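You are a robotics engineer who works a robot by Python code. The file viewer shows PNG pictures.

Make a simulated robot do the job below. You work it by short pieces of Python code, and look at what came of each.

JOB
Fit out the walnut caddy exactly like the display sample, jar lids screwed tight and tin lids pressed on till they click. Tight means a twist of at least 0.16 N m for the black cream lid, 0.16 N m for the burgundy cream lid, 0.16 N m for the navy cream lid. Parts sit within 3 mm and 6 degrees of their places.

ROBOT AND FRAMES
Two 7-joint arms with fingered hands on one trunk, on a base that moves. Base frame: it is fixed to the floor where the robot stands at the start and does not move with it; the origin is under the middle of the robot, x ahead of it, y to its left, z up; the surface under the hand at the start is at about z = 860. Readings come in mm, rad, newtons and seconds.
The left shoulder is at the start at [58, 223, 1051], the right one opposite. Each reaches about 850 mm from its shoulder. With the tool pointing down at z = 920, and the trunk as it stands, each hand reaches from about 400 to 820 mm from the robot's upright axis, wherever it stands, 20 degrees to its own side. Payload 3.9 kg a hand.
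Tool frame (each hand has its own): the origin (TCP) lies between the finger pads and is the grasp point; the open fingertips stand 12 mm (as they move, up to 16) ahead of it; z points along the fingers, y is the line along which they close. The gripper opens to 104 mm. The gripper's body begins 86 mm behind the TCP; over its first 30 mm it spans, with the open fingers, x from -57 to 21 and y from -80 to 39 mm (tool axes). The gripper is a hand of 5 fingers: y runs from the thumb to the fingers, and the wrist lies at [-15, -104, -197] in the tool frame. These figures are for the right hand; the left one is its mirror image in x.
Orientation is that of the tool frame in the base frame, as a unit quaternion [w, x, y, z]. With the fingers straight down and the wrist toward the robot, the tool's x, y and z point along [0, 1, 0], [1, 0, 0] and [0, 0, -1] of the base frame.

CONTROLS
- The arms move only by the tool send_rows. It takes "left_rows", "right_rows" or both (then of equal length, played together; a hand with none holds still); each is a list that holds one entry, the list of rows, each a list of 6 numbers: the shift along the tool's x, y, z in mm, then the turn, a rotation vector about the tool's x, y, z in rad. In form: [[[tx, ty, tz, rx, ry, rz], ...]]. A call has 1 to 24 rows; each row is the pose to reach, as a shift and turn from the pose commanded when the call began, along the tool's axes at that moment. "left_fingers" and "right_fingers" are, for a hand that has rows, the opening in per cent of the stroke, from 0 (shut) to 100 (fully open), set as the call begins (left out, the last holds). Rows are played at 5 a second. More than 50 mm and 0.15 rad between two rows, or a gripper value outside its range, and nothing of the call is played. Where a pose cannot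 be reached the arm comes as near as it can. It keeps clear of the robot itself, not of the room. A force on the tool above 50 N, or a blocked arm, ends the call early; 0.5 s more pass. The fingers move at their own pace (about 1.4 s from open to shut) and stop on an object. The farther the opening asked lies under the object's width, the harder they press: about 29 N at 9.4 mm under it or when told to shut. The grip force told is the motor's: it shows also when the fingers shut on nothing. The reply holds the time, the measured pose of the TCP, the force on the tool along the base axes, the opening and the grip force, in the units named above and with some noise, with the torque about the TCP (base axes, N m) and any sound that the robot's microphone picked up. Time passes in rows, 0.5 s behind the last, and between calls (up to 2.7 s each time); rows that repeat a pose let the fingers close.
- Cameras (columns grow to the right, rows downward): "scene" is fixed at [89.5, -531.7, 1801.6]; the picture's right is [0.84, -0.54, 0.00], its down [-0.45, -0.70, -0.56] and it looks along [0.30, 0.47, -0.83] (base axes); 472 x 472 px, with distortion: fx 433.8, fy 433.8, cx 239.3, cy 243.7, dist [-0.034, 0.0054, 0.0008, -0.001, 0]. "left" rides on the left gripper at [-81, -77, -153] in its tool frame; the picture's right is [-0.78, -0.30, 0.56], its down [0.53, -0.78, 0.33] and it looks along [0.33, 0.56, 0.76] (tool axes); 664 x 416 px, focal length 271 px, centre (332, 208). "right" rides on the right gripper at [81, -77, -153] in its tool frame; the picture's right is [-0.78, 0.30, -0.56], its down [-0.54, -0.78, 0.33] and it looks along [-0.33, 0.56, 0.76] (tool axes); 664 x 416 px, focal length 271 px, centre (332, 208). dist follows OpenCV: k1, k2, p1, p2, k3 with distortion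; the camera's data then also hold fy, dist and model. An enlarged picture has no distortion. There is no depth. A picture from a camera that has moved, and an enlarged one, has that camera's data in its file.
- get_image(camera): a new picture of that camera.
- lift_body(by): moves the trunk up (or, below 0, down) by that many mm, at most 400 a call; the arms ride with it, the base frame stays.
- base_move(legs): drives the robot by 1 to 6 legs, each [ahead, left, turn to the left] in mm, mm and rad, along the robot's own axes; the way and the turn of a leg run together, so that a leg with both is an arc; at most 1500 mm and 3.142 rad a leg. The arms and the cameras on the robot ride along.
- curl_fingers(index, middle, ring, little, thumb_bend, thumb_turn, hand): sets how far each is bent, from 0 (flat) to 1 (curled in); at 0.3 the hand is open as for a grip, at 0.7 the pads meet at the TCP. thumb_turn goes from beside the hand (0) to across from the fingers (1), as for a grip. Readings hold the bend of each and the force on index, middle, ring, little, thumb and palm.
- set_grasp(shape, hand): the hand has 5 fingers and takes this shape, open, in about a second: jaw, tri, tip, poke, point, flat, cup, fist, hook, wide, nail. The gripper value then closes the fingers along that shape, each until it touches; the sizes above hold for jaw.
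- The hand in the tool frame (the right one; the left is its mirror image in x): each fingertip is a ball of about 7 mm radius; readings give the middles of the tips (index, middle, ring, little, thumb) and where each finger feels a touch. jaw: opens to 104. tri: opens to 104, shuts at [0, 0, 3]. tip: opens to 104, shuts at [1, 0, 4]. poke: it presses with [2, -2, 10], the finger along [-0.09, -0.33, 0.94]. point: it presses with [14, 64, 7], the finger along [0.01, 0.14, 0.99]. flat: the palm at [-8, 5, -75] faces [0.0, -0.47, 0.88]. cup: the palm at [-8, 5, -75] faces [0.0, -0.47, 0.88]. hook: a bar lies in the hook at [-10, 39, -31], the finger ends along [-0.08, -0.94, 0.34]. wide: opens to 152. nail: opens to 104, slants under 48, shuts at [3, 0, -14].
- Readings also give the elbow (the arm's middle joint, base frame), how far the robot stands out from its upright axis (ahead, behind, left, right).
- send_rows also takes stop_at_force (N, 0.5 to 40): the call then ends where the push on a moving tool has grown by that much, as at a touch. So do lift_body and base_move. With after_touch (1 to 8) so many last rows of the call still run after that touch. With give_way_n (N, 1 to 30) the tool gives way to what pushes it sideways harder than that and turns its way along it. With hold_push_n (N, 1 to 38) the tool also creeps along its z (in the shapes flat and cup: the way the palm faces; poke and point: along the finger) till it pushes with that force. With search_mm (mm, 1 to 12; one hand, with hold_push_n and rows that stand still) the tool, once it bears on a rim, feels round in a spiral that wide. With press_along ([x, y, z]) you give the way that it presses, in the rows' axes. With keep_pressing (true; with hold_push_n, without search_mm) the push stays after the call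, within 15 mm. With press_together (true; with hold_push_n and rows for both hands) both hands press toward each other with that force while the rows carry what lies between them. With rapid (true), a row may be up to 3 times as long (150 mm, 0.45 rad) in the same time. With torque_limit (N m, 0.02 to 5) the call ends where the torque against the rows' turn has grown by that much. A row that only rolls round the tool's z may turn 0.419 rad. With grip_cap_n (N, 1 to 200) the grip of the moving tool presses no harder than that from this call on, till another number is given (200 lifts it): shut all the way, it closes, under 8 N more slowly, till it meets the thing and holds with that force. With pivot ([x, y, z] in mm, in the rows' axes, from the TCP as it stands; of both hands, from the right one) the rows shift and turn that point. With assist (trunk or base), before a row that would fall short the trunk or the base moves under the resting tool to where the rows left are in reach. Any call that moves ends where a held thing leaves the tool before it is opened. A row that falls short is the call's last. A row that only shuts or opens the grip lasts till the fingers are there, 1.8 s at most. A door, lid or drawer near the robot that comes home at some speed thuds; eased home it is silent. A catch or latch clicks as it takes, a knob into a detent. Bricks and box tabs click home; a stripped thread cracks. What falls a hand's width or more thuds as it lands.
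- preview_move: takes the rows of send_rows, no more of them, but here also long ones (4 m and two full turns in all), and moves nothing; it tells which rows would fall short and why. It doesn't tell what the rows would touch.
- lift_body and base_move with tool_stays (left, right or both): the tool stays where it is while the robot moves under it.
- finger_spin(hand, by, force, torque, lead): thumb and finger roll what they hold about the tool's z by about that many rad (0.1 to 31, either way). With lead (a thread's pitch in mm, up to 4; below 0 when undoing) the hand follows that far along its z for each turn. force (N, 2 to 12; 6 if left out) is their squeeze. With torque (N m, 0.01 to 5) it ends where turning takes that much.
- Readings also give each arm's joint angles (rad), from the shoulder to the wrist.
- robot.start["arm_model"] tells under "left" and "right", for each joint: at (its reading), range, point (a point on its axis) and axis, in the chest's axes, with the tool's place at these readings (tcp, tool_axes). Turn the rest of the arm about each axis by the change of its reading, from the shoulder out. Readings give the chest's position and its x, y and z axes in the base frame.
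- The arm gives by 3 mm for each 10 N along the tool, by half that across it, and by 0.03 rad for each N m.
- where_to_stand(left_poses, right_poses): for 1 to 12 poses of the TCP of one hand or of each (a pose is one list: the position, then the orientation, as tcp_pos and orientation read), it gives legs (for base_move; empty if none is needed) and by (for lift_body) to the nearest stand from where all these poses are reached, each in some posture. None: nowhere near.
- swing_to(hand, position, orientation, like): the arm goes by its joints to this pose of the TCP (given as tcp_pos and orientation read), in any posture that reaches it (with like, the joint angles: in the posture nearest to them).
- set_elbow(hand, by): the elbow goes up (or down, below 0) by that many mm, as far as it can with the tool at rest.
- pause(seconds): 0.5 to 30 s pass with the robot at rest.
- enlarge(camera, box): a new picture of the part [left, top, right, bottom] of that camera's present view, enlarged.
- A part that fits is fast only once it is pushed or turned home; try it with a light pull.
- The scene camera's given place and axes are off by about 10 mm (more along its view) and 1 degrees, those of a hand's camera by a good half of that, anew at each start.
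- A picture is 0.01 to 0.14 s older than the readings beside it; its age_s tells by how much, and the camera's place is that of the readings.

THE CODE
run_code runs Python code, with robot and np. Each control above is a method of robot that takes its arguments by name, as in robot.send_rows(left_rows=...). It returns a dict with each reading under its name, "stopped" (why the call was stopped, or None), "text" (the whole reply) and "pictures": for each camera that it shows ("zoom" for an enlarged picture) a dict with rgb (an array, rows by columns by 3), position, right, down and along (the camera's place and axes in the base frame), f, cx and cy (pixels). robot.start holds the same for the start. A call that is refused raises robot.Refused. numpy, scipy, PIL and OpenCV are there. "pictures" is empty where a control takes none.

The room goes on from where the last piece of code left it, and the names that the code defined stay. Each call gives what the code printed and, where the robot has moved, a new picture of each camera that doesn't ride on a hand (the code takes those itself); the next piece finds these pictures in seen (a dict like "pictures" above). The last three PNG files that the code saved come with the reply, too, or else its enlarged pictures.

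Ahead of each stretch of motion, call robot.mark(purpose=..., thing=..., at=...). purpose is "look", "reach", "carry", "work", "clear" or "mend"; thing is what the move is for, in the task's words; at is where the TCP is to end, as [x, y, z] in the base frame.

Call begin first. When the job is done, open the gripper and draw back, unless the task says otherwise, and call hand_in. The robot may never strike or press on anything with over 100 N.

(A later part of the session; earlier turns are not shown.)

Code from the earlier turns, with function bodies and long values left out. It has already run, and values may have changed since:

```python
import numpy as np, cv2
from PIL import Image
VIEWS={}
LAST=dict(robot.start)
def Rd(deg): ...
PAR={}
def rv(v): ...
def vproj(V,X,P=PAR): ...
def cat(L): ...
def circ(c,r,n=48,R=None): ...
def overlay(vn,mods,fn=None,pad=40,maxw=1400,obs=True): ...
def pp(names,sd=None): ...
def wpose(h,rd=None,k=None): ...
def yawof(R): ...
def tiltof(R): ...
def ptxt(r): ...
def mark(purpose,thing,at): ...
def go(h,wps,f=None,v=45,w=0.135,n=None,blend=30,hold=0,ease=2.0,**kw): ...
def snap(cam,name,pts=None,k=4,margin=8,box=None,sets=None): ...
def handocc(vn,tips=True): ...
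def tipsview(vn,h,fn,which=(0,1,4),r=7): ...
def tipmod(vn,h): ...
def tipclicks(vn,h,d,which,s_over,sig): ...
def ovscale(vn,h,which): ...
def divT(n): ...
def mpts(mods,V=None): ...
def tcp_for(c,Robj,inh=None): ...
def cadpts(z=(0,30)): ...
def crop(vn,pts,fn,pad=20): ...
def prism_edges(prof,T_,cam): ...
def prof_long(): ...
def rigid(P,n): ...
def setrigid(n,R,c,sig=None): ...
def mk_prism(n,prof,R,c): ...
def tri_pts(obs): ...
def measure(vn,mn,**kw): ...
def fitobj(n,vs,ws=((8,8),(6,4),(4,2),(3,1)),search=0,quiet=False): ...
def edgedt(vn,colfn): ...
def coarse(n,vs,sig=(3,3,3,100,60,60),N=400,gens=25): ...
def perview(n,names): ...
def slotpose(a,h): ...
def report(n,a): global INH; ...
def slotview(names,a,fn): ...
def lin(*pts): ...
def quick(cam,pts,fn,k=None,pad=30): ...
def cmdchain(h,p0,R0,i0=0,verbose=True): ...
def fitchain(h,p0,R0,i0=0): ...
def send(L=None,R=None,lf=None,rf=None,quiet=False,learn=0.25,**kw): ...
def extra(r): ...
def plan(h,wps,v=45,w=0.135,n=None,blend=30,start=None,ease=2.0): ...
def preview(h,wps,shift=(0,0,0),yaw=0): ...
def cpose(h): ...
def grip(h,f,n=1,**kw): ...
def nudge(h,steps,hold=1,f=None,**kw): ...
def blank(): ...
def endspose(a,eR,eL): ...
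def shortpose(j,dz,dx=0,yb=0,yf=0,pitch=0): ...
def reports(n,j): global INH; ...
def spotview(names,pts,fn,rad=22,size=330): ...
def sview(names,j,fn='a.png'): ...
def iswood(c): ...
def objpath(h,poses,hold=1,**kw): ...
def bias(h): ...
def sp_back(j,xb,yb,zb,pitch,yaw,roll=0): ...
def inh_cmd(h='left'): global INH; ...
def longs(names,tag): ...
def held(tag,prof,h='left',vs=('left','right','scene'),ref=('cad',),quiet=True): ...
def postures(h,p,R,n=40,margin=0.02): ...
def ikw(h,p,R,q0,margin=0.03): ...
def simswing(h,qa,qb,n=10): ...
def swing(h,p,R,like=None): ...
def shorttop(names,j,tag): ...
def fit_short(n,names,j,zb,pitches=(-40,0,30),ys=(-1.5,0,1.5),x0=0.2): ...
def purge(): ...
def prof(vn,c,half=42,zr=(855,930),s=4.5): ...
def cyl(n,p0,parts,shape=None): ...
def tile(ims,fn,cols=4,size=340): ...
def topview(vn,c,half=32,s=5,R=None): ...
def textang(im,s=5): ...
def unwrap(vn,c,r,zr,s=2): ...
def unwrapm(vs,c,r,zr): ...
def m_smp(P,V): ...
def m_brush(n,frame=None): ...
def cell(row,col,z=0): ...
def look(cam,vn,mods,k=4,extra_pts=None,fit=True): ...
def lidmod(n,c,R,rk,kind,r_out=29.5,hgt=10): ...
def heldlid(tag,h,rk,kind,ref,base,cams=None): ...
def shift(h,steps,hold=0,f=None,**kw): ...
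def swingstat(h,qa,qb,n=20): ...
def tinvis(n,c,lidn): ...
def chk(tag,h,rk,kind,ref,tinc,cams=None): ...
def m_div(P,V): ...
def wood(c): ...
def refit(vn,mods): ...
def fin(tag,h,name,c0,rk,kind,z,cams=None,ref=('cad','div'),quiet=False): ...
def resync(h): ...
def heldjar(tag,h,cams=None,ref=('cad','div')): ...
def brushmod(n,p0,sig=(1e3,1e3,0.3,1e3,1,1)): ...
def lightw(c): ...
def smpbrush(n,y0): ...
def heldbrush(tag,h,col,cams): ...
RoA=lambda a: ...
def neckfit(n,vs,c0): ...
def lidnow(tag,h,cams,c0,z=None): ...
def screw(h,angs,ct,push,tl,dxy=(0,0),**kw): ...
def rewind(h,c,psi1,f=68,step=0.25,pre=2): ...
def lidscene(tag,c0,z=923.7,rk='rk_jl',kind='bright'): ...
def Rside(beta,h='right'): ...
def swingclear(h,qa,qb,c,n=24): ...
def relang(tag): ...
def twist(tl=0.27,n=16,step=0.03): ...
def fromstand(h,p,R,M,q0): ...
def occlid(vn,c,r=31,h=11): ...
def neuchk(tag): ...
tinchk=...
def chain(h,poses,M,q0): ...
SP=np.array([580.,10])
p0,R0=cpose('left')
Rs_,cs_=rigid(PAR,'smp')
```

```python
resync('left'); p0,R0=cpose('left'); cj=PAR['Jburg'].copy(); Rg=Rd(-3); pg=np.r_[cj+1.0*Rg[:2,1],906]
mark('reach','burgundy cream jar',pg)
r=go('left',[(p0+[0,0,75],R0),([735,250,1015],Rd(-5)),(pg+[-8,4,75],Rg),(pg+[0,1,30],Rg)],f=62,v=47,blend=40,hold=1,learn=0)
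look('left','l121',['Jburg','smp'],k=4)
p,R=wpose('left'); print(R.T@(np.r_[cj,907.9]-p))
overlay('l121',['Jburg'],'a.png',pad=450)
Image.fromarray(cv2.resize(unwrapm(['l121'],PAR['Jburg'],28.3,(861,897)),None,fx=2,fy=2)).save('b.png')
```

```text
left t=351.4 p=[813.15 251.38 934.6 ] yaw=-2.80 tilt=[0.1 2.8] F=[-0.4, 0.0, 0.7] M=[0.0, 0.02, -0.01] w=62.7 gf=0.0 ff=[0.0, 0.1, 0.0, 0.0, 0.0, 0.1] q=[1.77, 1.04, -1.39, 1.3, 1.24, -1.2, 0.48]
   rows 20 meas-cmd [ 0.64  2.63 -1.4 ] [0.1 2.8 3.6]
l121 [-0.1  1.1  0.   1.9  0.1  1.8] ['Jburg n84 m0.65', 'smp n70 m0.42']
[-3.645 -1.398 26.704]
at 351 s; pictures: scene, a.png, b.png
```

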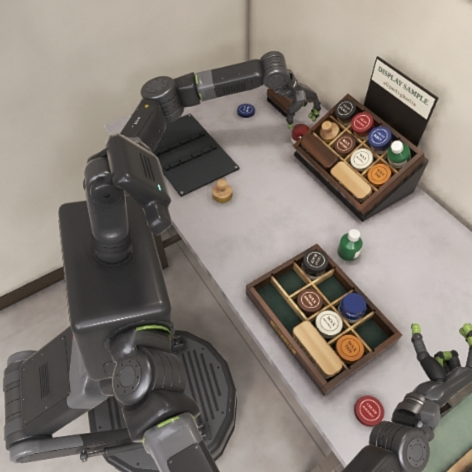

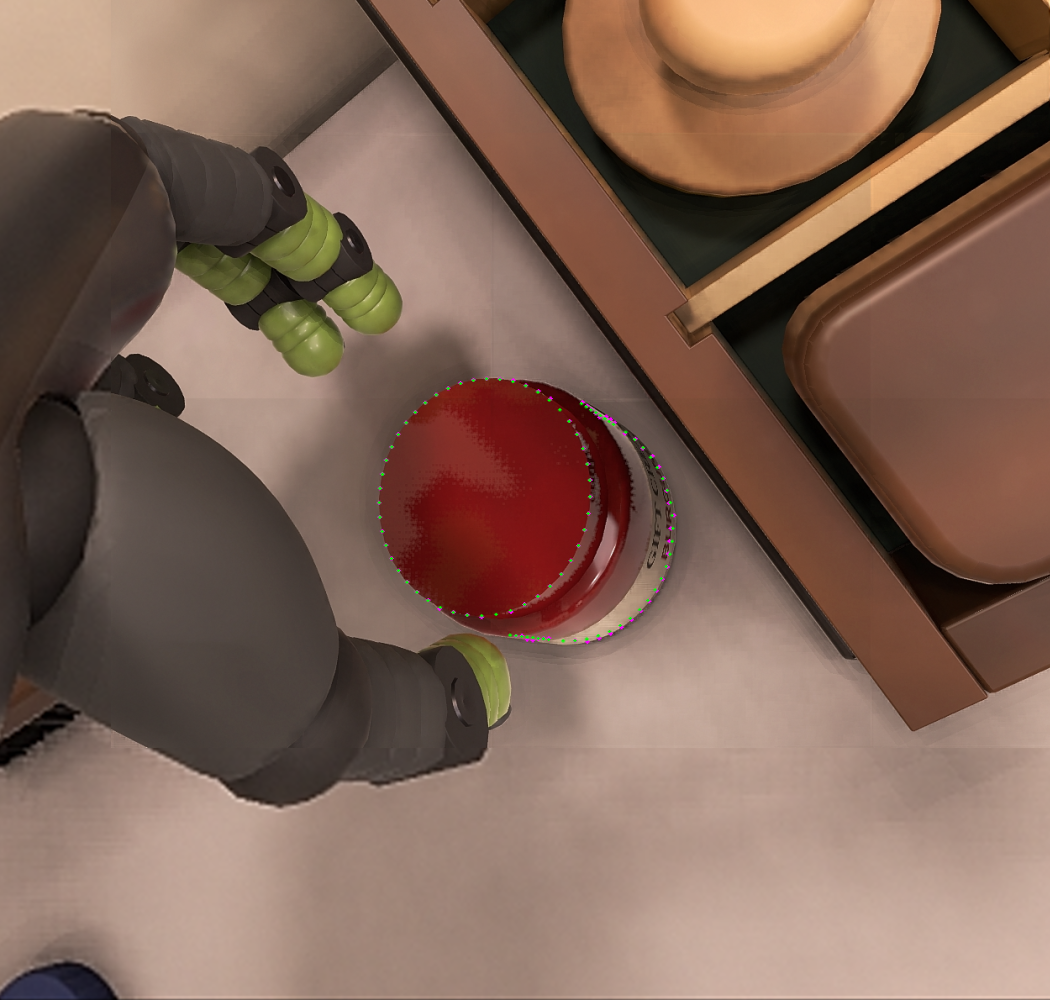

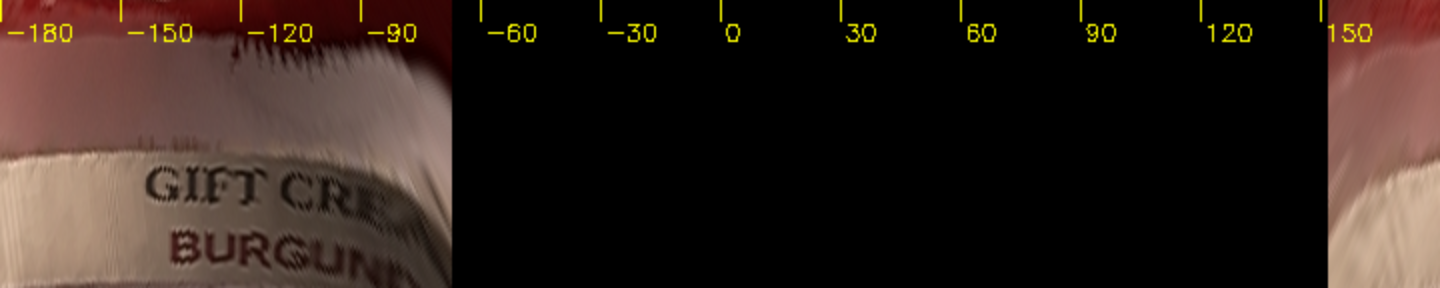

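```python
r=shift('left',lin(([-0.6,-3.8,-12],1),([-0.6,-3.8,-28.6],2)),hold=1)
r=grip('left',0,4,grip_cap_n=12)
look('left','l122',['smp'],k=4,extra_pts=mpts(['Jburg']))
cyl('JH122',cj,[('t','jneck'),('b','jbody')]); sd=fitobj('JH122',['l122'],search=20); pp(['JH122'],sd)
p,R=wpose('left'); print(R.T@(np.r_[PAR['JH122'],907.9]-p))
overlay('l122',['JH122'],'a.png',pad=250)
Image.fromarray(cv2.resize(unwrapm(['l122'],PAR['JH122'],28.3,(861,897)),None,fx=2,fy=2)).save('b.png')
```

```text
left t=352.7 p=[812.93 247.68 906.2 ] yaw=-2.80 tilt=[0.1 2.8] F=[-0.3, -0.4, -0.3] M=[-0.02, 0.01, 0.02] w=62.7 gf=0.1 ff=[0.0, 0.1, 0.0, 0.0, 0.1, 0.1] q=[1.76, 1.06, -1.46, 1.32, 1.24, -1.13, 0.53]
   rows 4 meas-cmd [ 1.03  2.73 -1.2 ] [0.1 2.8 3.6]
  | left_touch: [[-7.1, 23.8, 3.3], [6.0, 24.7, 7.2], -, -, [0.4, -25.8, 3.4]]
left t=354.7 p=[813.13 247.48 906.5 ] yaw=-2.80 tilt=[0. 0.] F=[0.4, 0.5, -0.4] M=[0.04, -0.05, -0.03] w=43.0 gf=11.7 ff=[5.6, 7.2, 0.0, 0.1, 11.6, 0.0] q=[1.76, 1.06, -1.46, 1.32, 1.24, -1.13, 0.53]
   rows 4 meas-cmd [ 1.23  2.53 -0.9 ] [0.  0.  3.6]
l122 [-1.5  0.1 -0.4  0.3  0.5 -0.1] ['smp n61 m0.43']
l122/JH122 n38 m0.74
JH122 [811.74 247.45] +-[0.07 0.05]
[-0.105 -1.389 -1.4  ]
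at 355 s; pictures: scene, a.png, b.png
```

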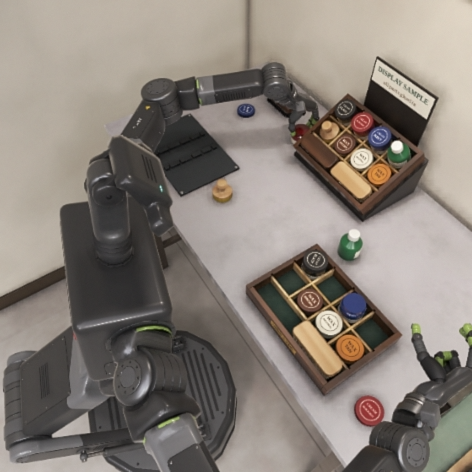

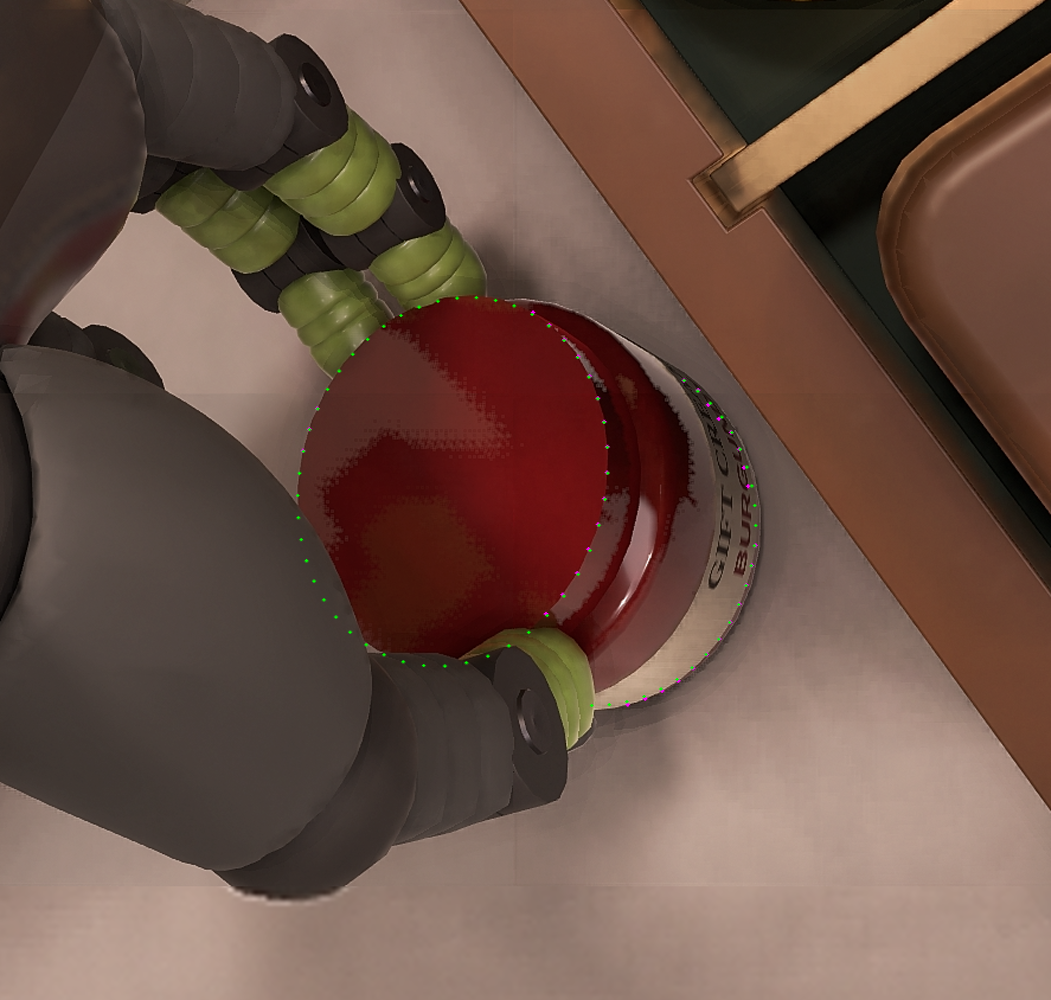

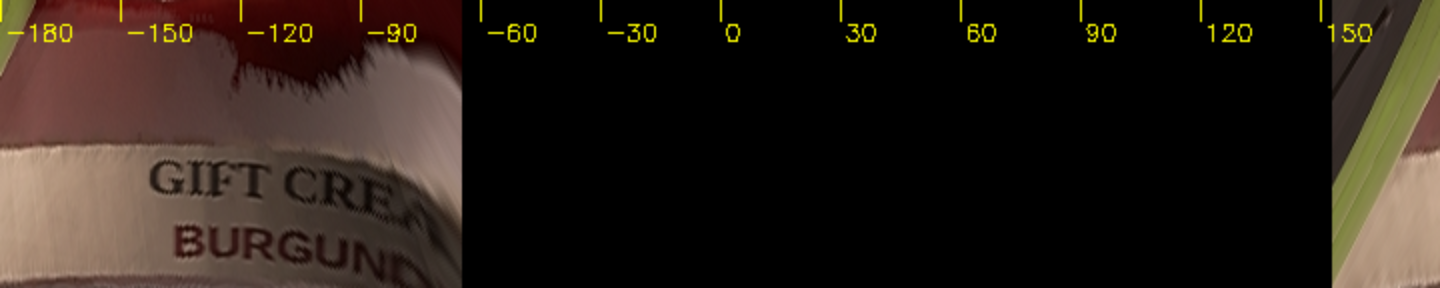

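```python
resync('left'); p0,R0=cpose('left'); pe=np.r_[SP,906.5]
wp=[(p0+[-8,5,55],Rd(0)),([680,240,970],Rd(22)),(pe+[8,25,50],Rd(74)),(pe+[0,0,8],Rd(78))]
t_=ptxt(preview('left',wp+[(pe,Rd(78)),(pe+[0,0,60],Rd(78)),([746,457,950],Rd(80)),([746,457,872],Rd(80))])); print(t_)
if t_.startswith('every'):
    mark('carry','burgundy cream jar',pe)
    r=go('left',wp,v=42,w=0.145,ease=2.5,learn=0)
    p,R=wpose('left'); r=shift('left',lin(([0,0,906.5-p[2]-2],2)),hold=0,stop_at_force=2.5)
```

```text
every row is in reach
  | left_touch: [[-6.3, 24.2, 4.3], [6.5, 24.0, 4.2], -, -, [0.5, -25.8, 2.7]]
left t=358.5 p=[577.08   8.42 913.7 ] yaw=77.86 tilt=[-2.   0.2] F=[-0.5, -0.3, -1.1] M=[-0.03, 0.02, 0.03] w=42.4 gf=11.9 ff=[5.6, 6.2, 0.1, 0.1, 11.4, 0.0] q=[2.24, 0.33, -2.06, 1.73, 1.83, -1.84, 2.82]
   rows 14 meas-cmd [-2.91 -1.59 -0.8 ] [-2.   0.2 -2.4]
STOPPED: stopped in row 2 (left hand): the force on the tool changed by as much as was asked; the commanded pose now lies on the row's line, as far along as the tool got
  | left_touch: [[-6.7, 23.9, 3.8], [6.2, 24.2, 5.9], -, -, [0.3, -25.3, 2.7]]
  | stopped in row 2 (left hand): the force on the tool changed by as much as was asked; the commanded pose now lies on the row's line, as far along as the tool got
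left t=359.7 p=[577.59  11.22 907.5 ] yaw=77.86 tilt=[-2.   0.2] F=[-0.5, -0.6, -0.1] M=[0.05, -0.03, 0.0] w=42.7 gf=11.6 ff=[5.4, 6.7, 0.1, 0.0, 11.8, 0.1] q=[2.27, 0.31, -2.12, 1.73, 1.85, -1.78, 2.81]
   rows 2 meas-cmd [-2.41  1.21  2.2 ] [-2.   0.2 -2.4]
at 360 s; pictures: scene
```

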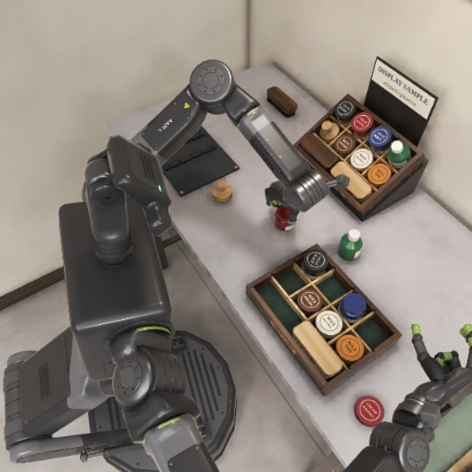

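```python
mark('clear','burgundy cream jar',cpose('left')[0]+[0,0,10])
r=shift('left',lin(([0,0,-0.3],1)),hold=2,f=68)
resync('left'); p0,R0=cpose('left'); c=PAR['Lnavy'].copy(); tgt=cell(0,2)
for p1 in (100,110,120,130):
    print(p1,ptxt(preview('left',[(p0+[0,0,60],R0),(c+[0,0,70],Rd(p1)),(c,Rd(p1)),(c+[0,0,100],Rd(p1-10)),([tgt[0],tgt[1],975],Rd(p1-144)),([tgt[0],tgt[1],925],Rd(p1-144))]+[([tgt[0],tgt[1],925],Rd(a)) for a in (-60,-90)]))[:150])
Mnow=[LAST['robot x, y, heading'][0],LAST['robot x, y, heading'][1],np.degrees(LAST['robot x, y, heading'][2])]
chain('left',[('n%d'%a,[544,-293,925],a) for a in (-30,0,20,35,50)],Mnow,[2.0,0,-1.6,1.5,1.3,-1.4,1.5])
chain('left',[('n%d'%a,[544,-293,925],a) for a in (-30,-90,-130,-145,-160)],Mnow,[2.0,0,-1.6,1.5,1.3,-1.4,1.5])
n,im=lidscene('123',tgt,z=921.5,rk='jneck',kind='edge'); Image.fromarray(im).save('a.png')
```

```text
left t=361.6 p=[576.89   8.92 907.5 ] yaw=77.86 tilt=[-2.   0.2] F=[-0.4, 0.0, -0.4] M=[0.0, 0.01, 0.05] w=70.6 gf=0.0 ff=[0.0, 0.1, 0.0, 0.0, 0.1, 0.1] q=[2.27, 0.31, -2.12, 1.73, 1.85, -1.78, 2.82]
   rows 3 meas-cmd [-0.78 -2.39  0.27] [-2.   0.2 -2.4]
100 every row is in reach
110 every row is in reach
120 every row is in reach
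130 left hand would fall short: row 2, 3 (row 2: the arm is stretched; short by 12.0 mm and 0.017 rad; another posture of the arm reaches the last pose; w
[84.6, -19.9, np.float64(-14.610423775835992)]
   n-30 [2.0, -0.0, -1.7, 1.5, 1.2, -1.3, 1.3]
   n0 [2.0, -0.2, -1.7, 1.3, 1.2, -1.6, 1.8]
   n20 [2.0, -0.3, -1.7, 1.1, 1.3, -1.8, 2.0]
   n35 [1.9, -0.4, -1.5, 1.0, 1.2, -2.0, 2.1] !0.054
   n50 [1.9, -0.4, -1.7, 0.9, 1.4, -2.0, 2.3] !0.093
[84.6, -19.9, np.float64(-14.610423775835992)]
   n-30 [2.0, -0.0, -1.7, 1.5, 1.2, -1.3, 1.3]
   n-90 [1.8, 0.1, -1.5, 1.3, 1.7, -1.0, -0.1]
   n-130 [1.7, -0.1, -1.3, 0.8, 2.0, -1.4, -1.1]
   n-145 [1.8, -0.3, -1.3, 0.5, 2.0, -1.7, -1.4]
   n-160 [1.8, -0.4, -1.6, 0.3, 2.3, -1.8, -1.7] !0.040
s123/LS123 n60 m0.11
LS123 [ 543.98 -292.84  921.5    -0.18   -0.23] offset [-0.23  0.35] text 138.0
at 362 s; pictures: scene, a.png
```

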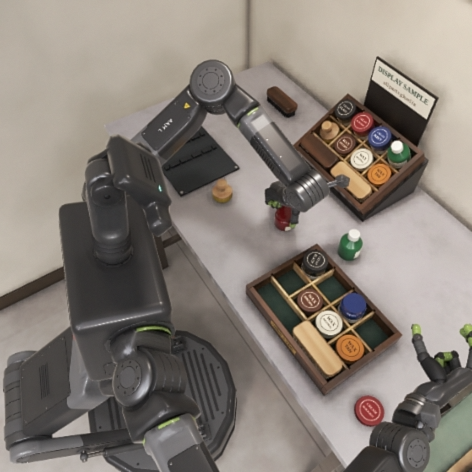

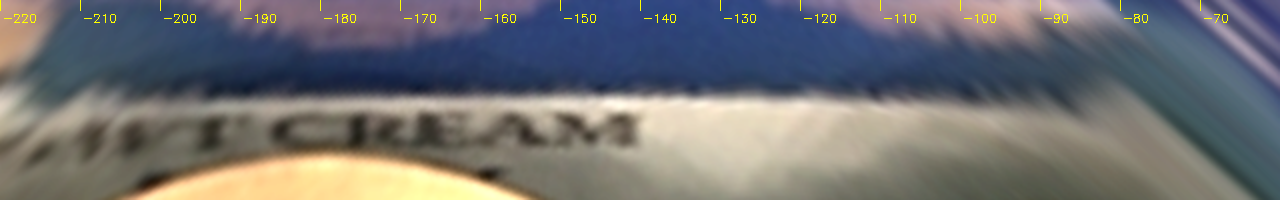

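```python
for F in ((20,-200,-10),(30,-220,-10)):
    chain('left',[('n%d'%a,[544,-293,925],a) for a in (0,40,60,70,80)],F,[2.0,0,-1.6,1.5,1.3,-1.4,1.5])
    chain('left',[('n%d'%a,[544,-293,925],a) for a in (-30,-90,-140,-160,-175,-190)],F,[2.0,0,-1.6,1.5,1.3,-1.4,1.5])
```

```text
(20, -200, -10)
   n0 [2.0, 0.3, -1.7, 1.7, 1.2, -1.5, 1.7]
   n40 [2.0, 0.1, -1.7, 1.5, 1.4, -1.9, 2.2]
   n60 [2.0, -0.0, -1.8, 1.3, 1.5, -2.0, 2.4]
   n70 [2.0, -0.1, -1.8, 1.1, 1.6, -2.0, 2.5]
   n80 [2.1, -0.2, -1.9, 1.0, 1.8, -2.0, 2.6]
(20, -200, -10)
   n-30 [2.0, 0.4, -1.7, 1.8, 1.2, -1.2, 1.1]
   n-90 [1.8, 0.5, -1.5, 1.5, 1.9, -1.1, -0.4]
   n-140 [1.8, 0.2, -1.4, 0.9, 2.1, -1.7, -1.4]
   n-160 [1.8, 0.0, -1.4, 0.7, 2.1, -1.9, -1.8]
   n-175 [1.9, -0.1, -2.0, 0.5, 2.5, -2.0, -2.2]
   n-190 [2.0, -0.2, -2.4, 0.5, 2.8, -2.0, -2.5] !0.036
(30, -220, -10)
   n0 [2.0, 0.3, -1.7, 1.8, 1.2, -1.5, 1.7]
   n40 [2.0, 0.1, -1.7, 1.6, 1.4, -1.9, 2.2]
   n60 [2.0, 0.0, -1.8, 1.4, 1.5, -2.0, 2.5]
   n70 [2.1, -0.0, -1.8, 1.3, 1.6, -2.0, 2.6]
   n80 [2.1, -0.1, -1.9, 1.2, 1.8, -2.0, 2.7]
(30, -220, -10)
   n-30 [2.0, 0.5, -1.7, 1.9, 1.2, -1.2, 1.1]
   n-90 [1.8, 0.5, -1.5, 1.6, 1.9, -1.1, -0.4]
   n-140 [1.8, 0.3, -1.4, 1.1, 2.1, -1.6, -1.4]
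   n-160 [1.8, 0.1, -1.4, 0.9, 2.1, -1.9, -1.7]
   n-175 [1.9, 0.0, -1.6, 0.7, 2.3, -2.0, -2.0]
   n-190 [2.0, -0.1, -2.2, 0.6, 2.7, -2.0, -2.5]
at 362 s; pictures: none, as the robot has not moved
```

```python
Rg=Rd(115); pg=np.r_[c[:2]+1.5*Rg[:2,1],873]
mark('reach','navy cream lid',pg)
r=go('left',[(p0+[0,3,60],R0),(pg+[-10,-30,85],Rd(110)),(pg+[0,0,20],Rg)],v=46,blend=40,hold=1,learn=0)
snap('scene','s124',np.r_[mpts(['Lnavy']),circ(np.r_[SP,900],45,12)[0]],k=6)
look('left','l124',['Lnavy'],k=4)
p,R=wpose('left'); print(R.T@(c-p))
cyl('Jb2',SP+[-2,1],[('t','jneck'),('b','jbody')]); sd=fitobj('Jb2',['s124'],search=20); pp(['Jb2'],sd)
tile([overlay('l124',['Lnavy'],pad=250),overlay('s124',['Jb2'],pad=60)],'a.png',cols=2,size=750)
```

```text
left t=365.9 p=[745.68 458.52 893.2 ] yaw=115.23 tilt=[-5.9 -1.3] F=[0.2, -0.3, -1.0] M=[0.03, 0.03, 0.0] w=70.8 gf=0.0 ff=[0.0, 0.1, 0.0, 0.1, 0.0, 0.0] q=[2.03, 0.82, -2.24, 0.67, 1.48, -1.74, 2.0]
   rows 16 meas-cmd [0.09 0.34 0.2 ] [-5.9 -1.3  4. ]
l124 [-0.1 -0.9  0.7 -0.6  0.3  0.4] ['Lnavy n60 m0.18']
[ 0.208 -1.649 19.83 ]
s124/Jb2 n71 m0.15
Jb2 [577.43   9.8 ] +-[0.1  0.09]
at 366 s; pictures: scene, a.png
```

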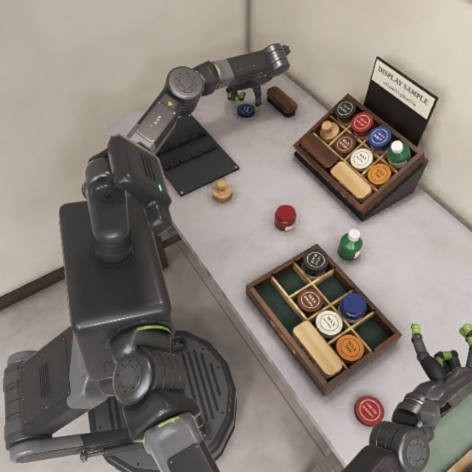

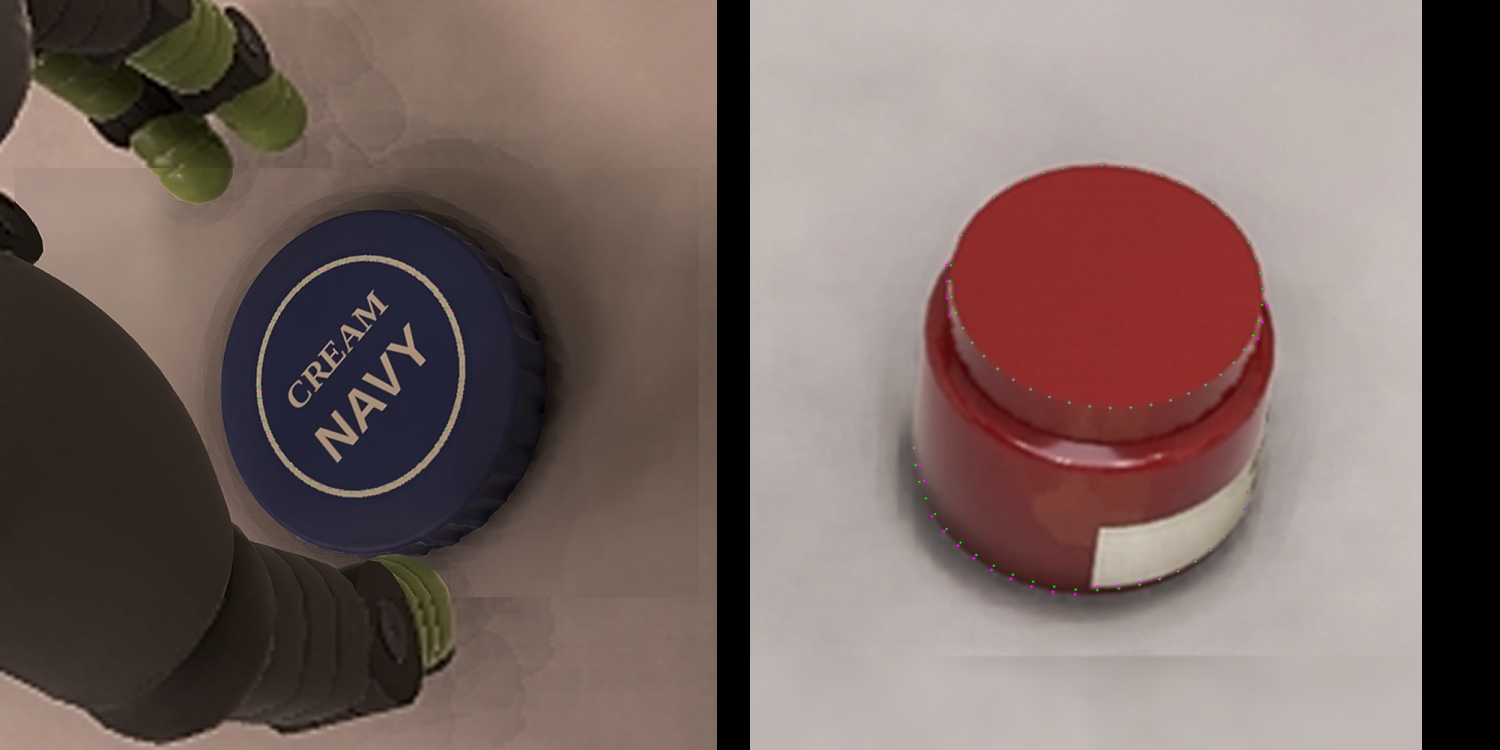

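```python
r=shift('left',lin(([0,0.2,-20.2,5,1,0],3)))
r=grip('left',0,4,grip_cap_n=13)
p,R=wpose('left')
snap('left','l125',circ(c,40,12)[0],k=4); handocc('l125'); snap('scene','s125',circ(c,45,12)[0],k=6)
lidmod('HL125',c,None,'rk_jl','bright'); sd=fitobj('HL125',['l125','s125'],search=20); pp(['HL125'],sd); print(R.T@(PAR['HL125'][:3]-p))
print(textang(topview('l125',PAR['HL125'][:3])))
tile([overlay(v,['HL125'],pad=170) for v in('l125','s125')],'a.png',cols=2,size=750)
```

```text
| left_touch: [-, [12.3, 42.2, 12.7], -, -, -]
left t=366.8 p=[744.88 458.73 872.9 ] yaw=115.34 tilt=[7.8 1.7] F=[0.8, -0.1, 0.9] M=[0.02, 0.01, 0.04] w=70.8 gf=0.1 ff=[0.0, 0.5, 0.1, 0.0, 0.0, 0.1] q=[1.98, 0.82, -2.24, 0.68, 1.47, -1.71, 2.03]
   rows 3 meas-cmd [-0.71  0.34  0.1 ] [2.8 0.7 5.9]
  | left_touch: [[-8.2, 27.3, 4.6], [6.7, 26.6, 3.1], -, -, [-0.5, -29.3, 2.0]]
left t=368.7 p=[744.88 458.83 873.  ] yaw=115.34 tilt=[5.9 1.3] F=[-0.6, -0.1, 0.1] M=[-0.01, 0.01, 0.04] w=50.4 gf=13.1 ff=[6.1, 6.4, 0.1, 0.1, 12.4, 0.0] q=[1.98, 0.82, -2.24, 0.67, 1.47, -1.71, 2.03]
   rows 4 meas-cmd [-0.71  0.44  0.2 ] [0.9 0.3 5.9]
l125/HL125 n42 m0.26; s125/HL125 n57 m0.51
HL125 [745.5  458.99 874.58   0.43  20.86] +-[0.06 0.05 0.1  5.29 4.  ]
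[-0.635 -0.107 -1.576]
135.0
at 369 s; pictures: scene, a.png
```

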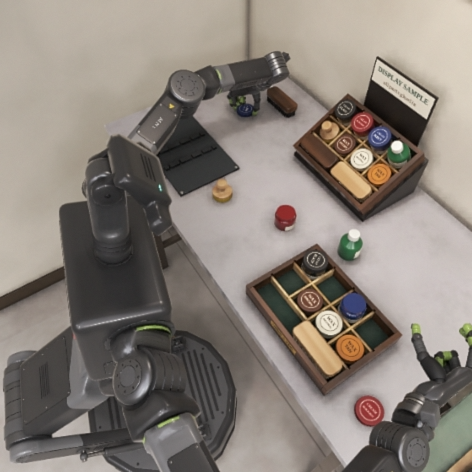

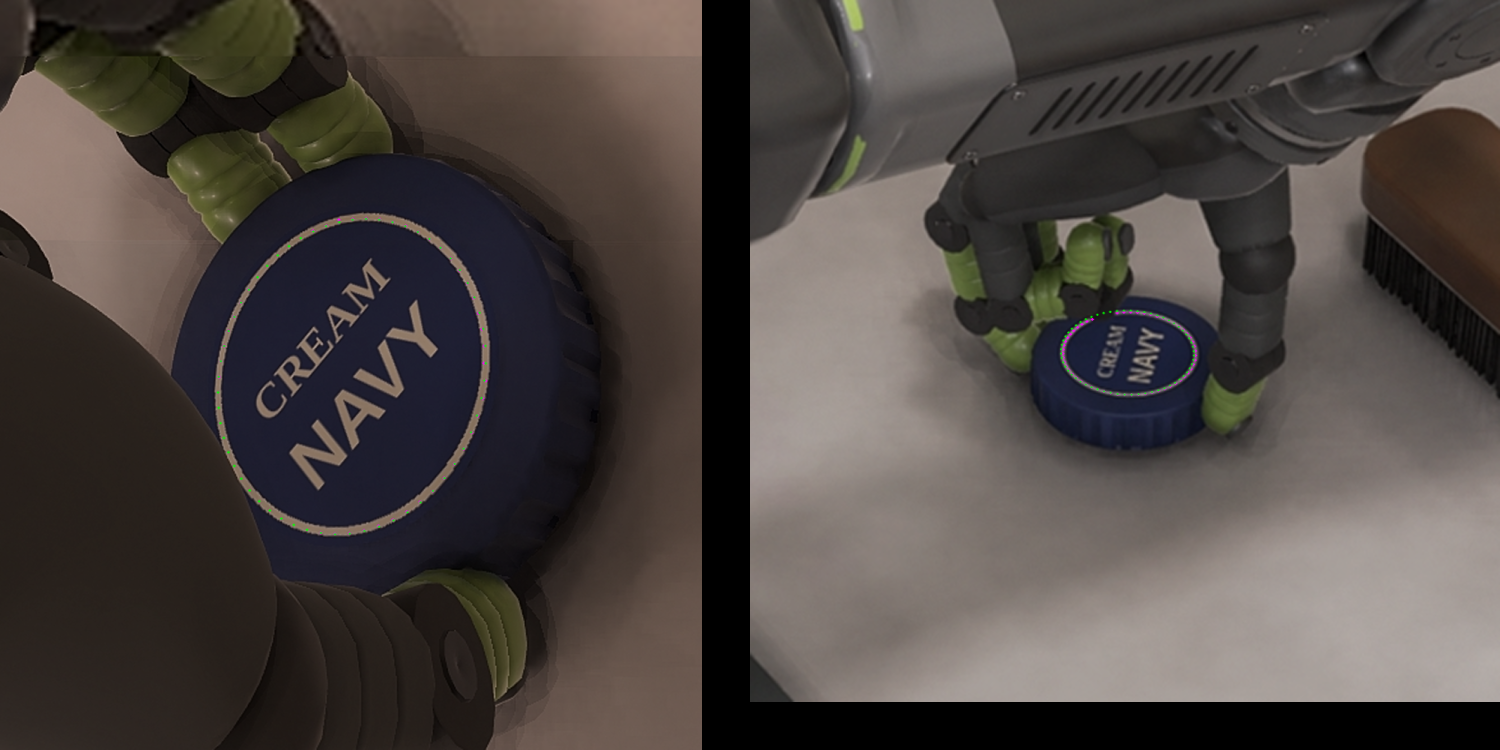

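```python
L=PAR['HL125']; INH=(R.T@(L[:3]-p),R.T@rv([0,0.015,0])@RoA(135.0)); resync('left')
jc=np.r_[PAR['LS123'][:2],921.5]
ph,Rh=tcp_for([jc[0],jc[1],921.5+13+5],RoA(-5.7))
w1=tcp_for([L[0]-8,L[1]-15,975],RoA(128)); w2=tcp_for([jc[0]+8,jc[1]+35,985],RoA(0))
print(ph,yawof(Rh),tiltof(Rh)); t_=ptxt(preview('left',[w1,w2,(ph,Rh)])); print(t_)
if t_.startswith('every'):
    mark('carry','navy cream lid',ph-[0,0,12])
    r=go('left',[w1,w2,(ph,Rh)],hold=1,v=46,w=0.145,blend=40,ease=2.5,learn=0)
    n,vs=lidnow('126','left',('left','scene'),jc)
```

```text
[ 544.342 -292.333  937.914] -25.35850290306563 [-13.207   6.887]
every row is in reach
  | left_touch: [[-7.5, 27.9, 2.5], [6.9, 27.5, 3.5], -, -, [0.2, -30.0, 2.0]]
left t=374.4 p=[ 544.22 -290.67  939.1 ] yaw=-25.46 tilt=[-15.5   2.1] F=[-0.3, -0.1, -0.1] M=[-0.01, -0.01, 0.02] w=50.0 gf=13.3 ff=[6.1, 6.5, 0.0, 0.0, 12.3, 0.0] q=[2.08, -0.03, -1.72, 1.49, 1.28, -1.29, 1.43]
   rows 23 meas-cmd [-0.13  1.67  1.19] [-2.3 -4.8 -1.8]
l126 [ 0.6 -0.2 -0.9  0.3 -0.4  0.5] ['cad n77 m0.29', 'div n87 m0.62']
l126/HL126 n43 m0.25; s126/HL126 n42 m0.32
HL126 [ 544.25 -290.24  940.42   -0.44    0.16] in tool [ 0.38 -0.16 -1.33] offset [0.26 2.6 ] text [np.float64(175.0), np.float64(175.5)]
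at 374 s; pictures: scene, a.png
```

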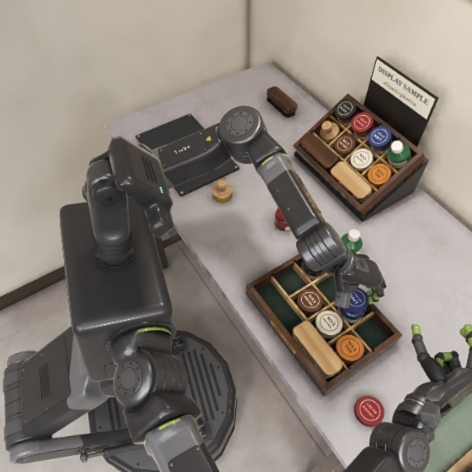

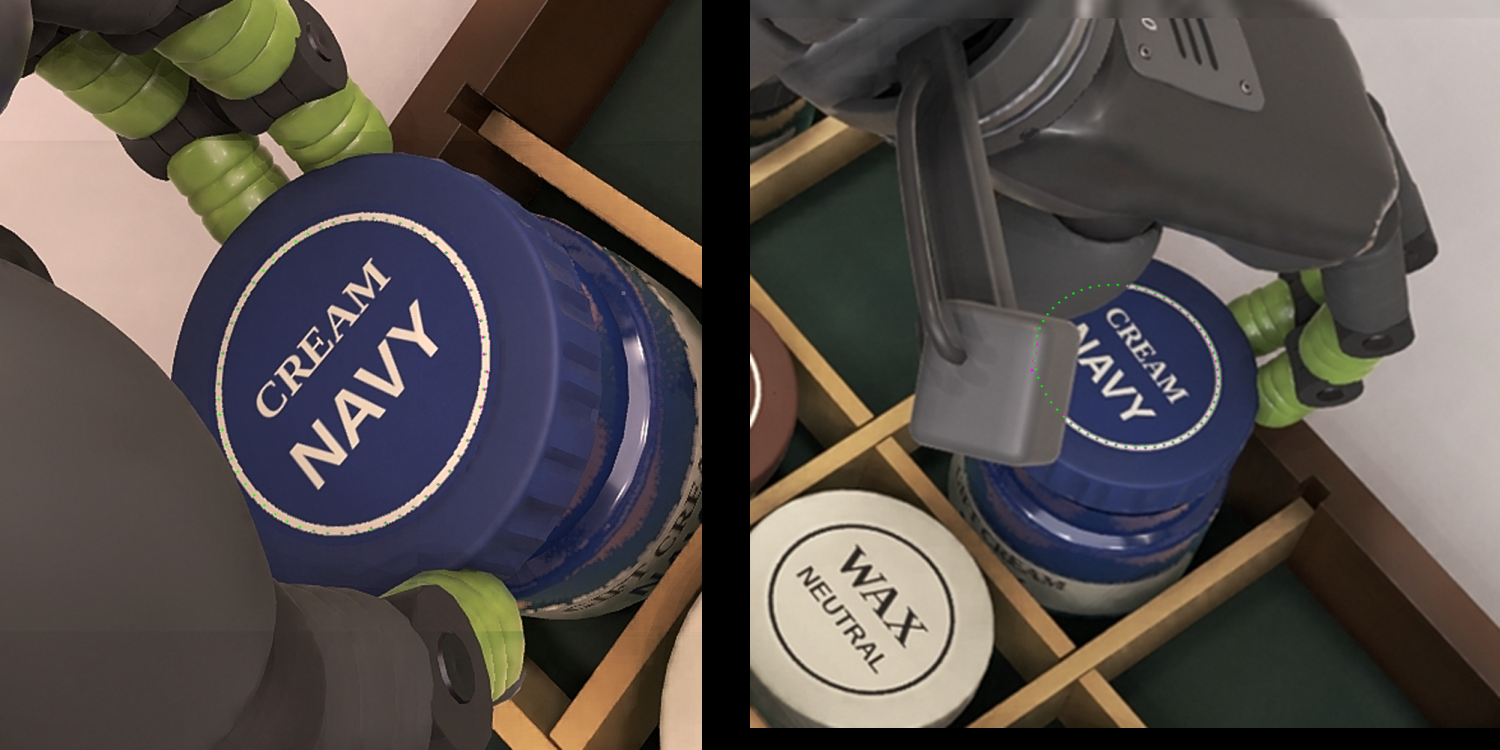

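```python
r=shift('left',lin(([-0.25,-2.4,-4.8],3)),hold=1)
n,vs=lidnow('127','left',('left','scene'),jc)
```

```text
| left_touch: [[-9.3, 27.7, 3.9], [7.8, 28.1, 3.5], -, -, [0.0, -28.8, 1.8]]
left t=375.7 p=[ 542.61 -293.96  932.9 ] yaw=-25.46 tilt=[-15.5   2.1] F=[0.3, 0.4, 0.0] M=[0.0, -0.02, 0.01] w=49.4 gf=12.8 ff=[6.5, 5.3, 0.0, 0.0, 12.4, 0.0] q=[1.96, -0.03, -1.64, 1.48, 1.18, -1.36, 1.41]
   rows 4 meas-cmd [-1.48  0.77 -0.21] [-2.3 -4.8 -1.8]
l127 [ 0.9  0.2  0.4 -1.1  0.1 -0.3] ['cad n37 m0.52', 'div n40 m0.67']
l127/HL127 n39 m0.36; s127/HL127 n33 m1.72
HL127 [ 541.94 -294.51  937.46  -11.83   51.85] in tool [-0.85 -0.35 -4.55] offset [-2.05 -1.67] text [np.float64(176.5), np.float64(176.0)]
at 376 s; pictures: scene, a.png
```

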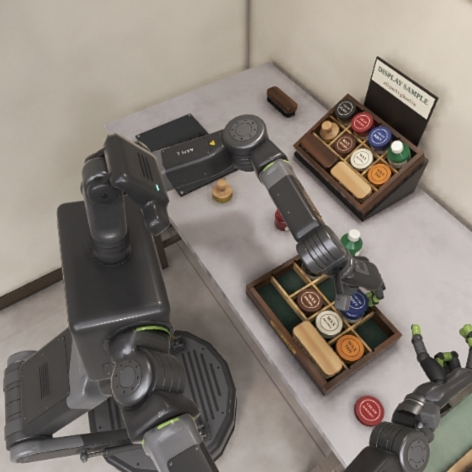

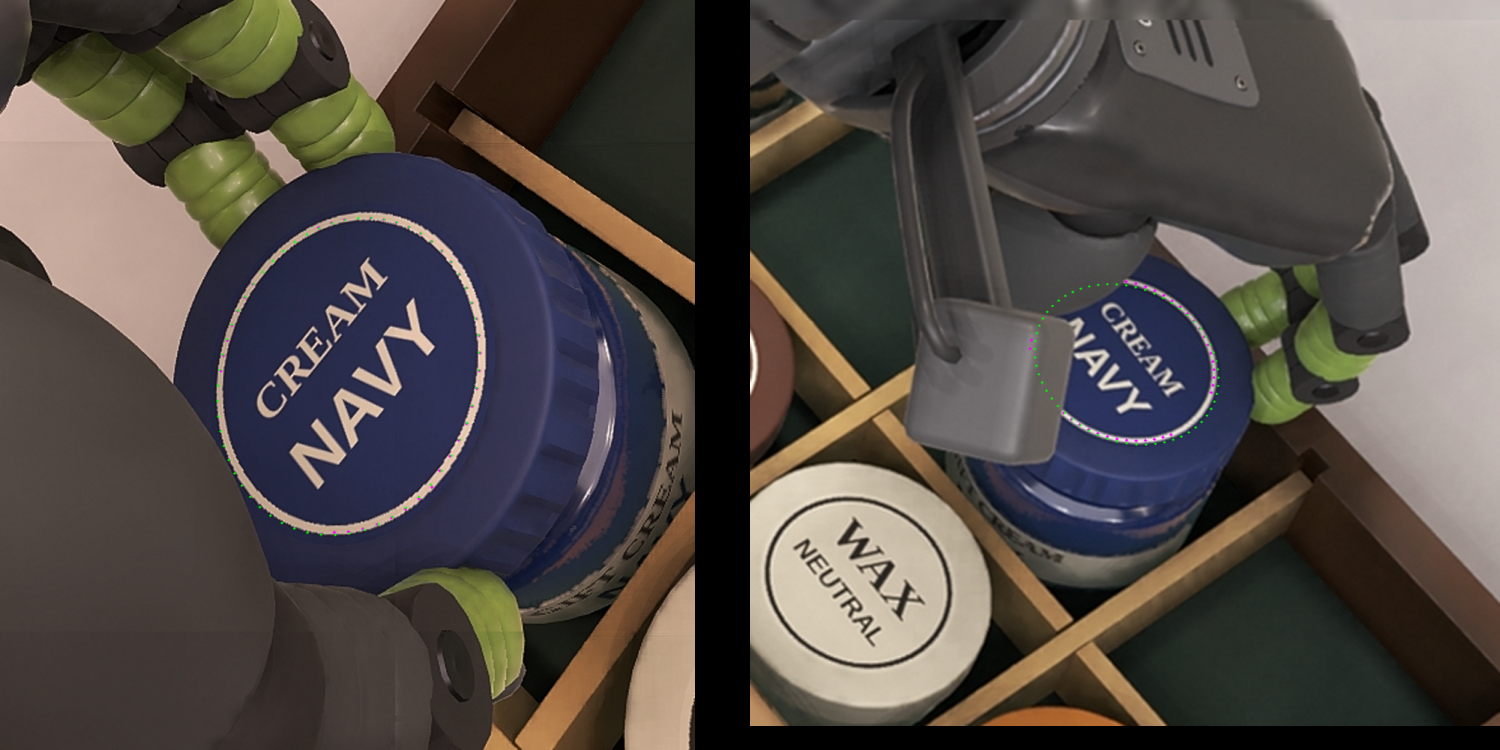

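```python
mark('work','navy cream lid',cpose('left')[0]+[1,1,-7])
r=shift('left',lin(([1.3,0.7,0],3)),hold=5,hold_push_n=5)
n,vs=lidnow('128','left',('left','scene'),jc)
```

```text
| left_mean force: [-0.86, 0.48, 4.6]
  | left_touch: [[-8.1, 27.3, 4.3], [7.3, 27.1, 3.6], -, -, [0.2, -30.4, 1.4]]
left t=377.6 p=[ 544.51 -293.87  930.6 ] yaw=-25.52 tilt=[-20.6  -1.1] F=[-0.3, 0.1, 4.9] M=[-0.04, -0.1, 0.01] w=49.4 gf=12.4 ff=[6.2, 7.0, 0.1, 0.1, 13.5, 0.1] q=[1.96, -0.03, -1.64, 1.49, 1.17, -1.35, 1.41]
   rows 8 meas-cmd [-0.88  0.16 -2.51] [-7.3 -8.1 -2.8]
l128 [-0.5  1.4 -0.1  0.6  1.1 -0.1] ['cad n66 m0.19', 'div n54 m0.45']
l128/HL128 n38 m0.20; s128/HL128 n38 m0.19
HL128 [ 544.32 -292.91  932.58  -11.19   -8.39] in tool [ 0.74 -0.57 -2.  ] offset [ 0.33 -0.07] text [np.float64(175.0), np.float64(175.5)]
at 378 s; pictures: scene, a.png
```

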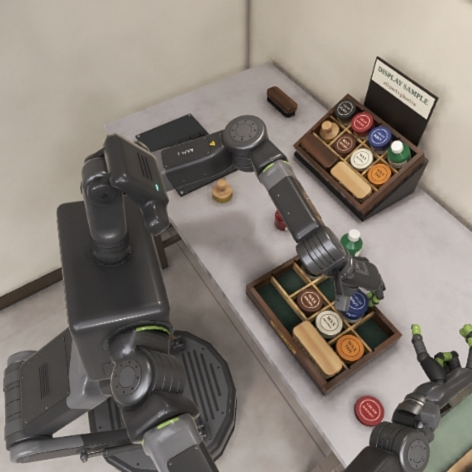

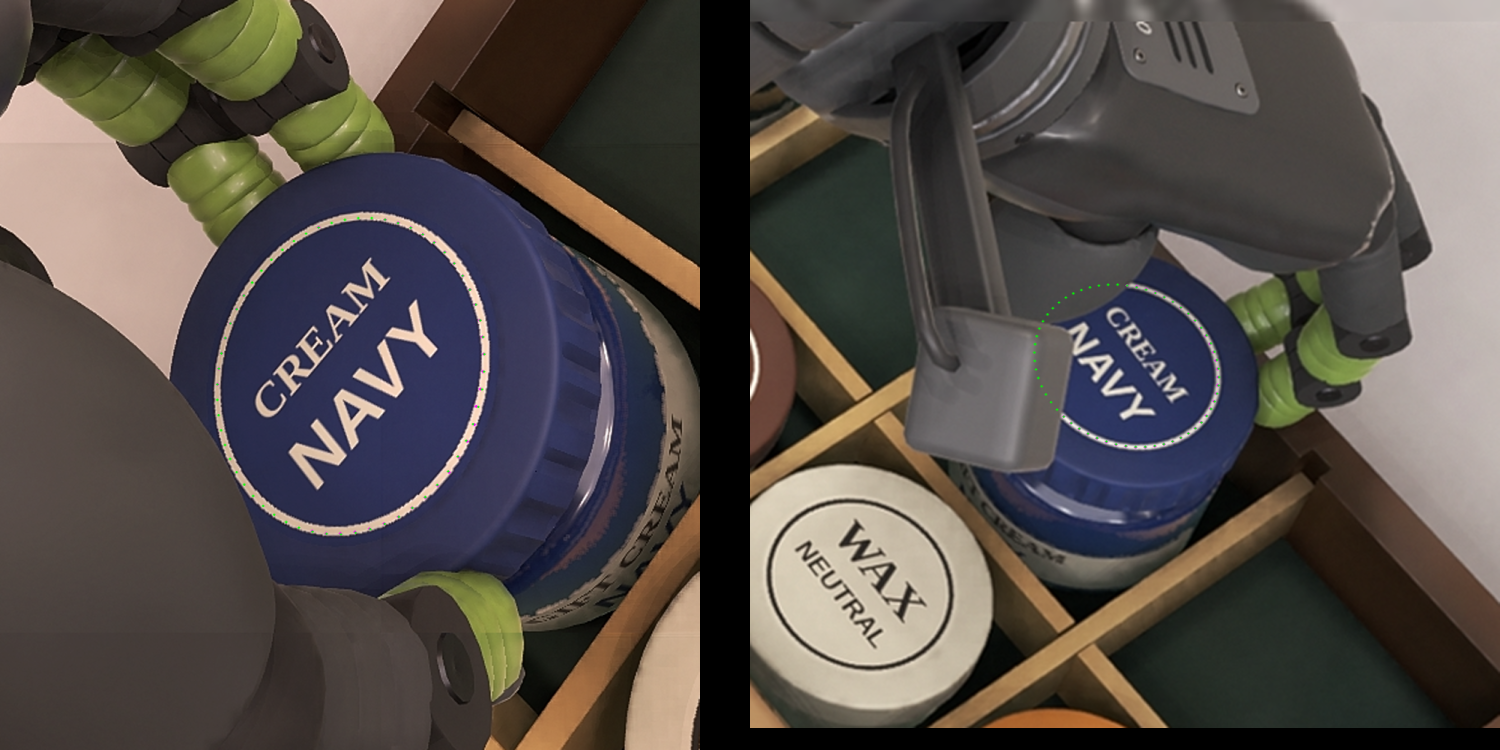

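```python
def jarshift(va,vb,c,zr=(884,906),arng=(-175,-85)):
    A,Z=np.meshgrid(np.radians(np.arange(*arng,1.0)),np.arange(zr[0],zr[1],0.4))
    def samp(vn,d):
        V=VIEWS[vn]; X=np.stack([c[0]+d[0]+28.3*np.cos(A),c[1]+d[1]+28.3*np.sin(A),Z],-1); uv=vproj(V,X).astype(np.float32); g=cv2.remap(V['rgb'],uv[...,0],uv[...,1],cv2.INTER_CUBIC).astype(float); return (g-g.mean())/g.std()
    a=samp(va,(0,0)); best=min((np.abs(samp(vb,(dx,dy))-a).mean(),dx,dy) for dx in np.arange(-3,3.1,0.25) for dy in np.arange(-3,3.1,0.25)); return best
for vb in('s127','s128'): print(vb,jarshift('s126',vb,jc,zr=(888,904),arng=(-150,-85)))
spotview(['s126','s127','s128'],[np.r_[jc[:2],900]],'a.png',rad=42,size=500)
```

```text
s127 (np.float64(0.08049950824423857), np.float64(0.0), np.float64(0.0))
s128 (np.float64(0.09824225734546378), np.float64(0.25), np.float64(0.0))
at 378 s; pictures: a.png
```

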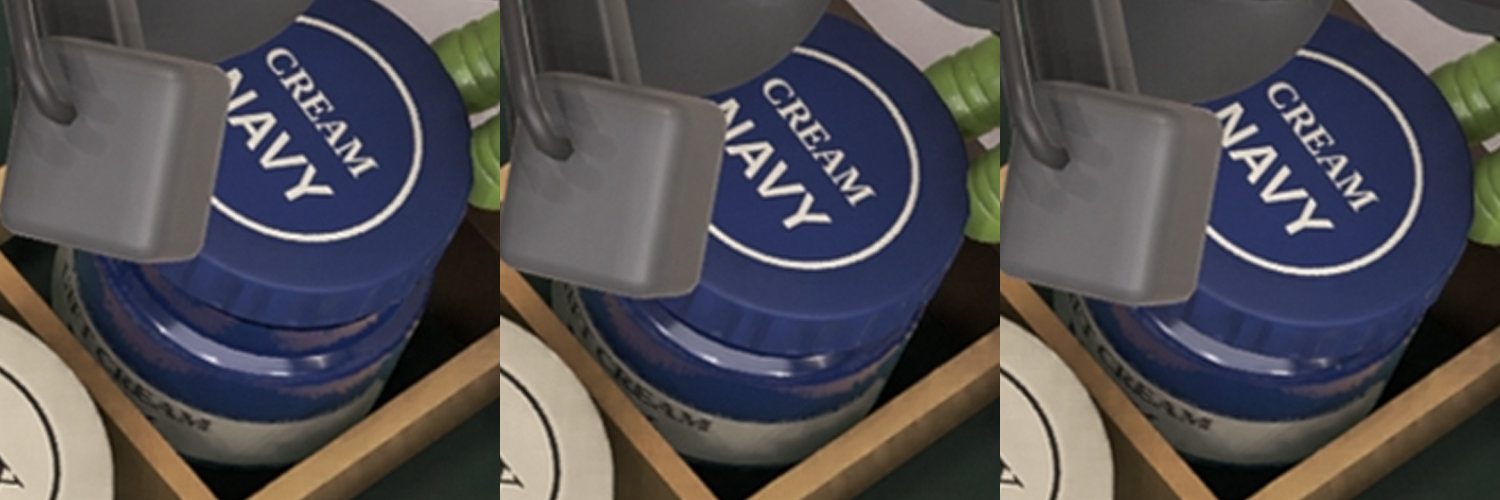

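```python
r=shift('left',lin(([1.3,-0.5,0.8],2)),hold=5,hold_push_n=4)
n,vs=lidnow('129','left',('left','scene'),jc); print(jarshift('s126','s129',jc,zr=(888,902),arng=(-150,-85)))
```

```text
| left_mean force: [0.16, 0.27, 0.89]
  | left_touch: [[-8.8, 28.1, 4.2], [7.2, 28.0, 4.6], -, -, [-0.5, -29.0, 1.8]]
left t=379.3 p=[ 544.61 -293.77  924.6 ] yaw=-25.52 tilt=[-19.9   1.6] F=[-0.7, 0.3, 4.3] M=[-0.02, -0.07, 0.0] w=49.4 gf=13.5 ff=[6.2, 6.8, 0.0, 0.0, 13.3, 0.0] q=[1.95, -0.03, -1.65, 1.49, 1.16, -1.35, 1.41]
   rows 7 meas-cmd [-1.33  0.67 -5.42] [-6.7 -5.3 -2.8]
l129 [ 0.9 -0.2  0.1 -0.8  0.4 -1.9] ['cad n37 m0.53', 'div n36 m0.87']
l129/HL129 n40 m0.39; s129/HL129 n30 m1.70
HL129 [ 545.18 -294.23  928.13   -6.04   17.69] in tool [-0.23  0.74 -3.52] offset [ 1.2  -1.39] text [np.float64(174.5), np.float64(174.5)]
(np.float64(0.09965760164319884), np.float64(0.5), np.float64(0.0))
at 379 s; pictures: scene, a.png
```

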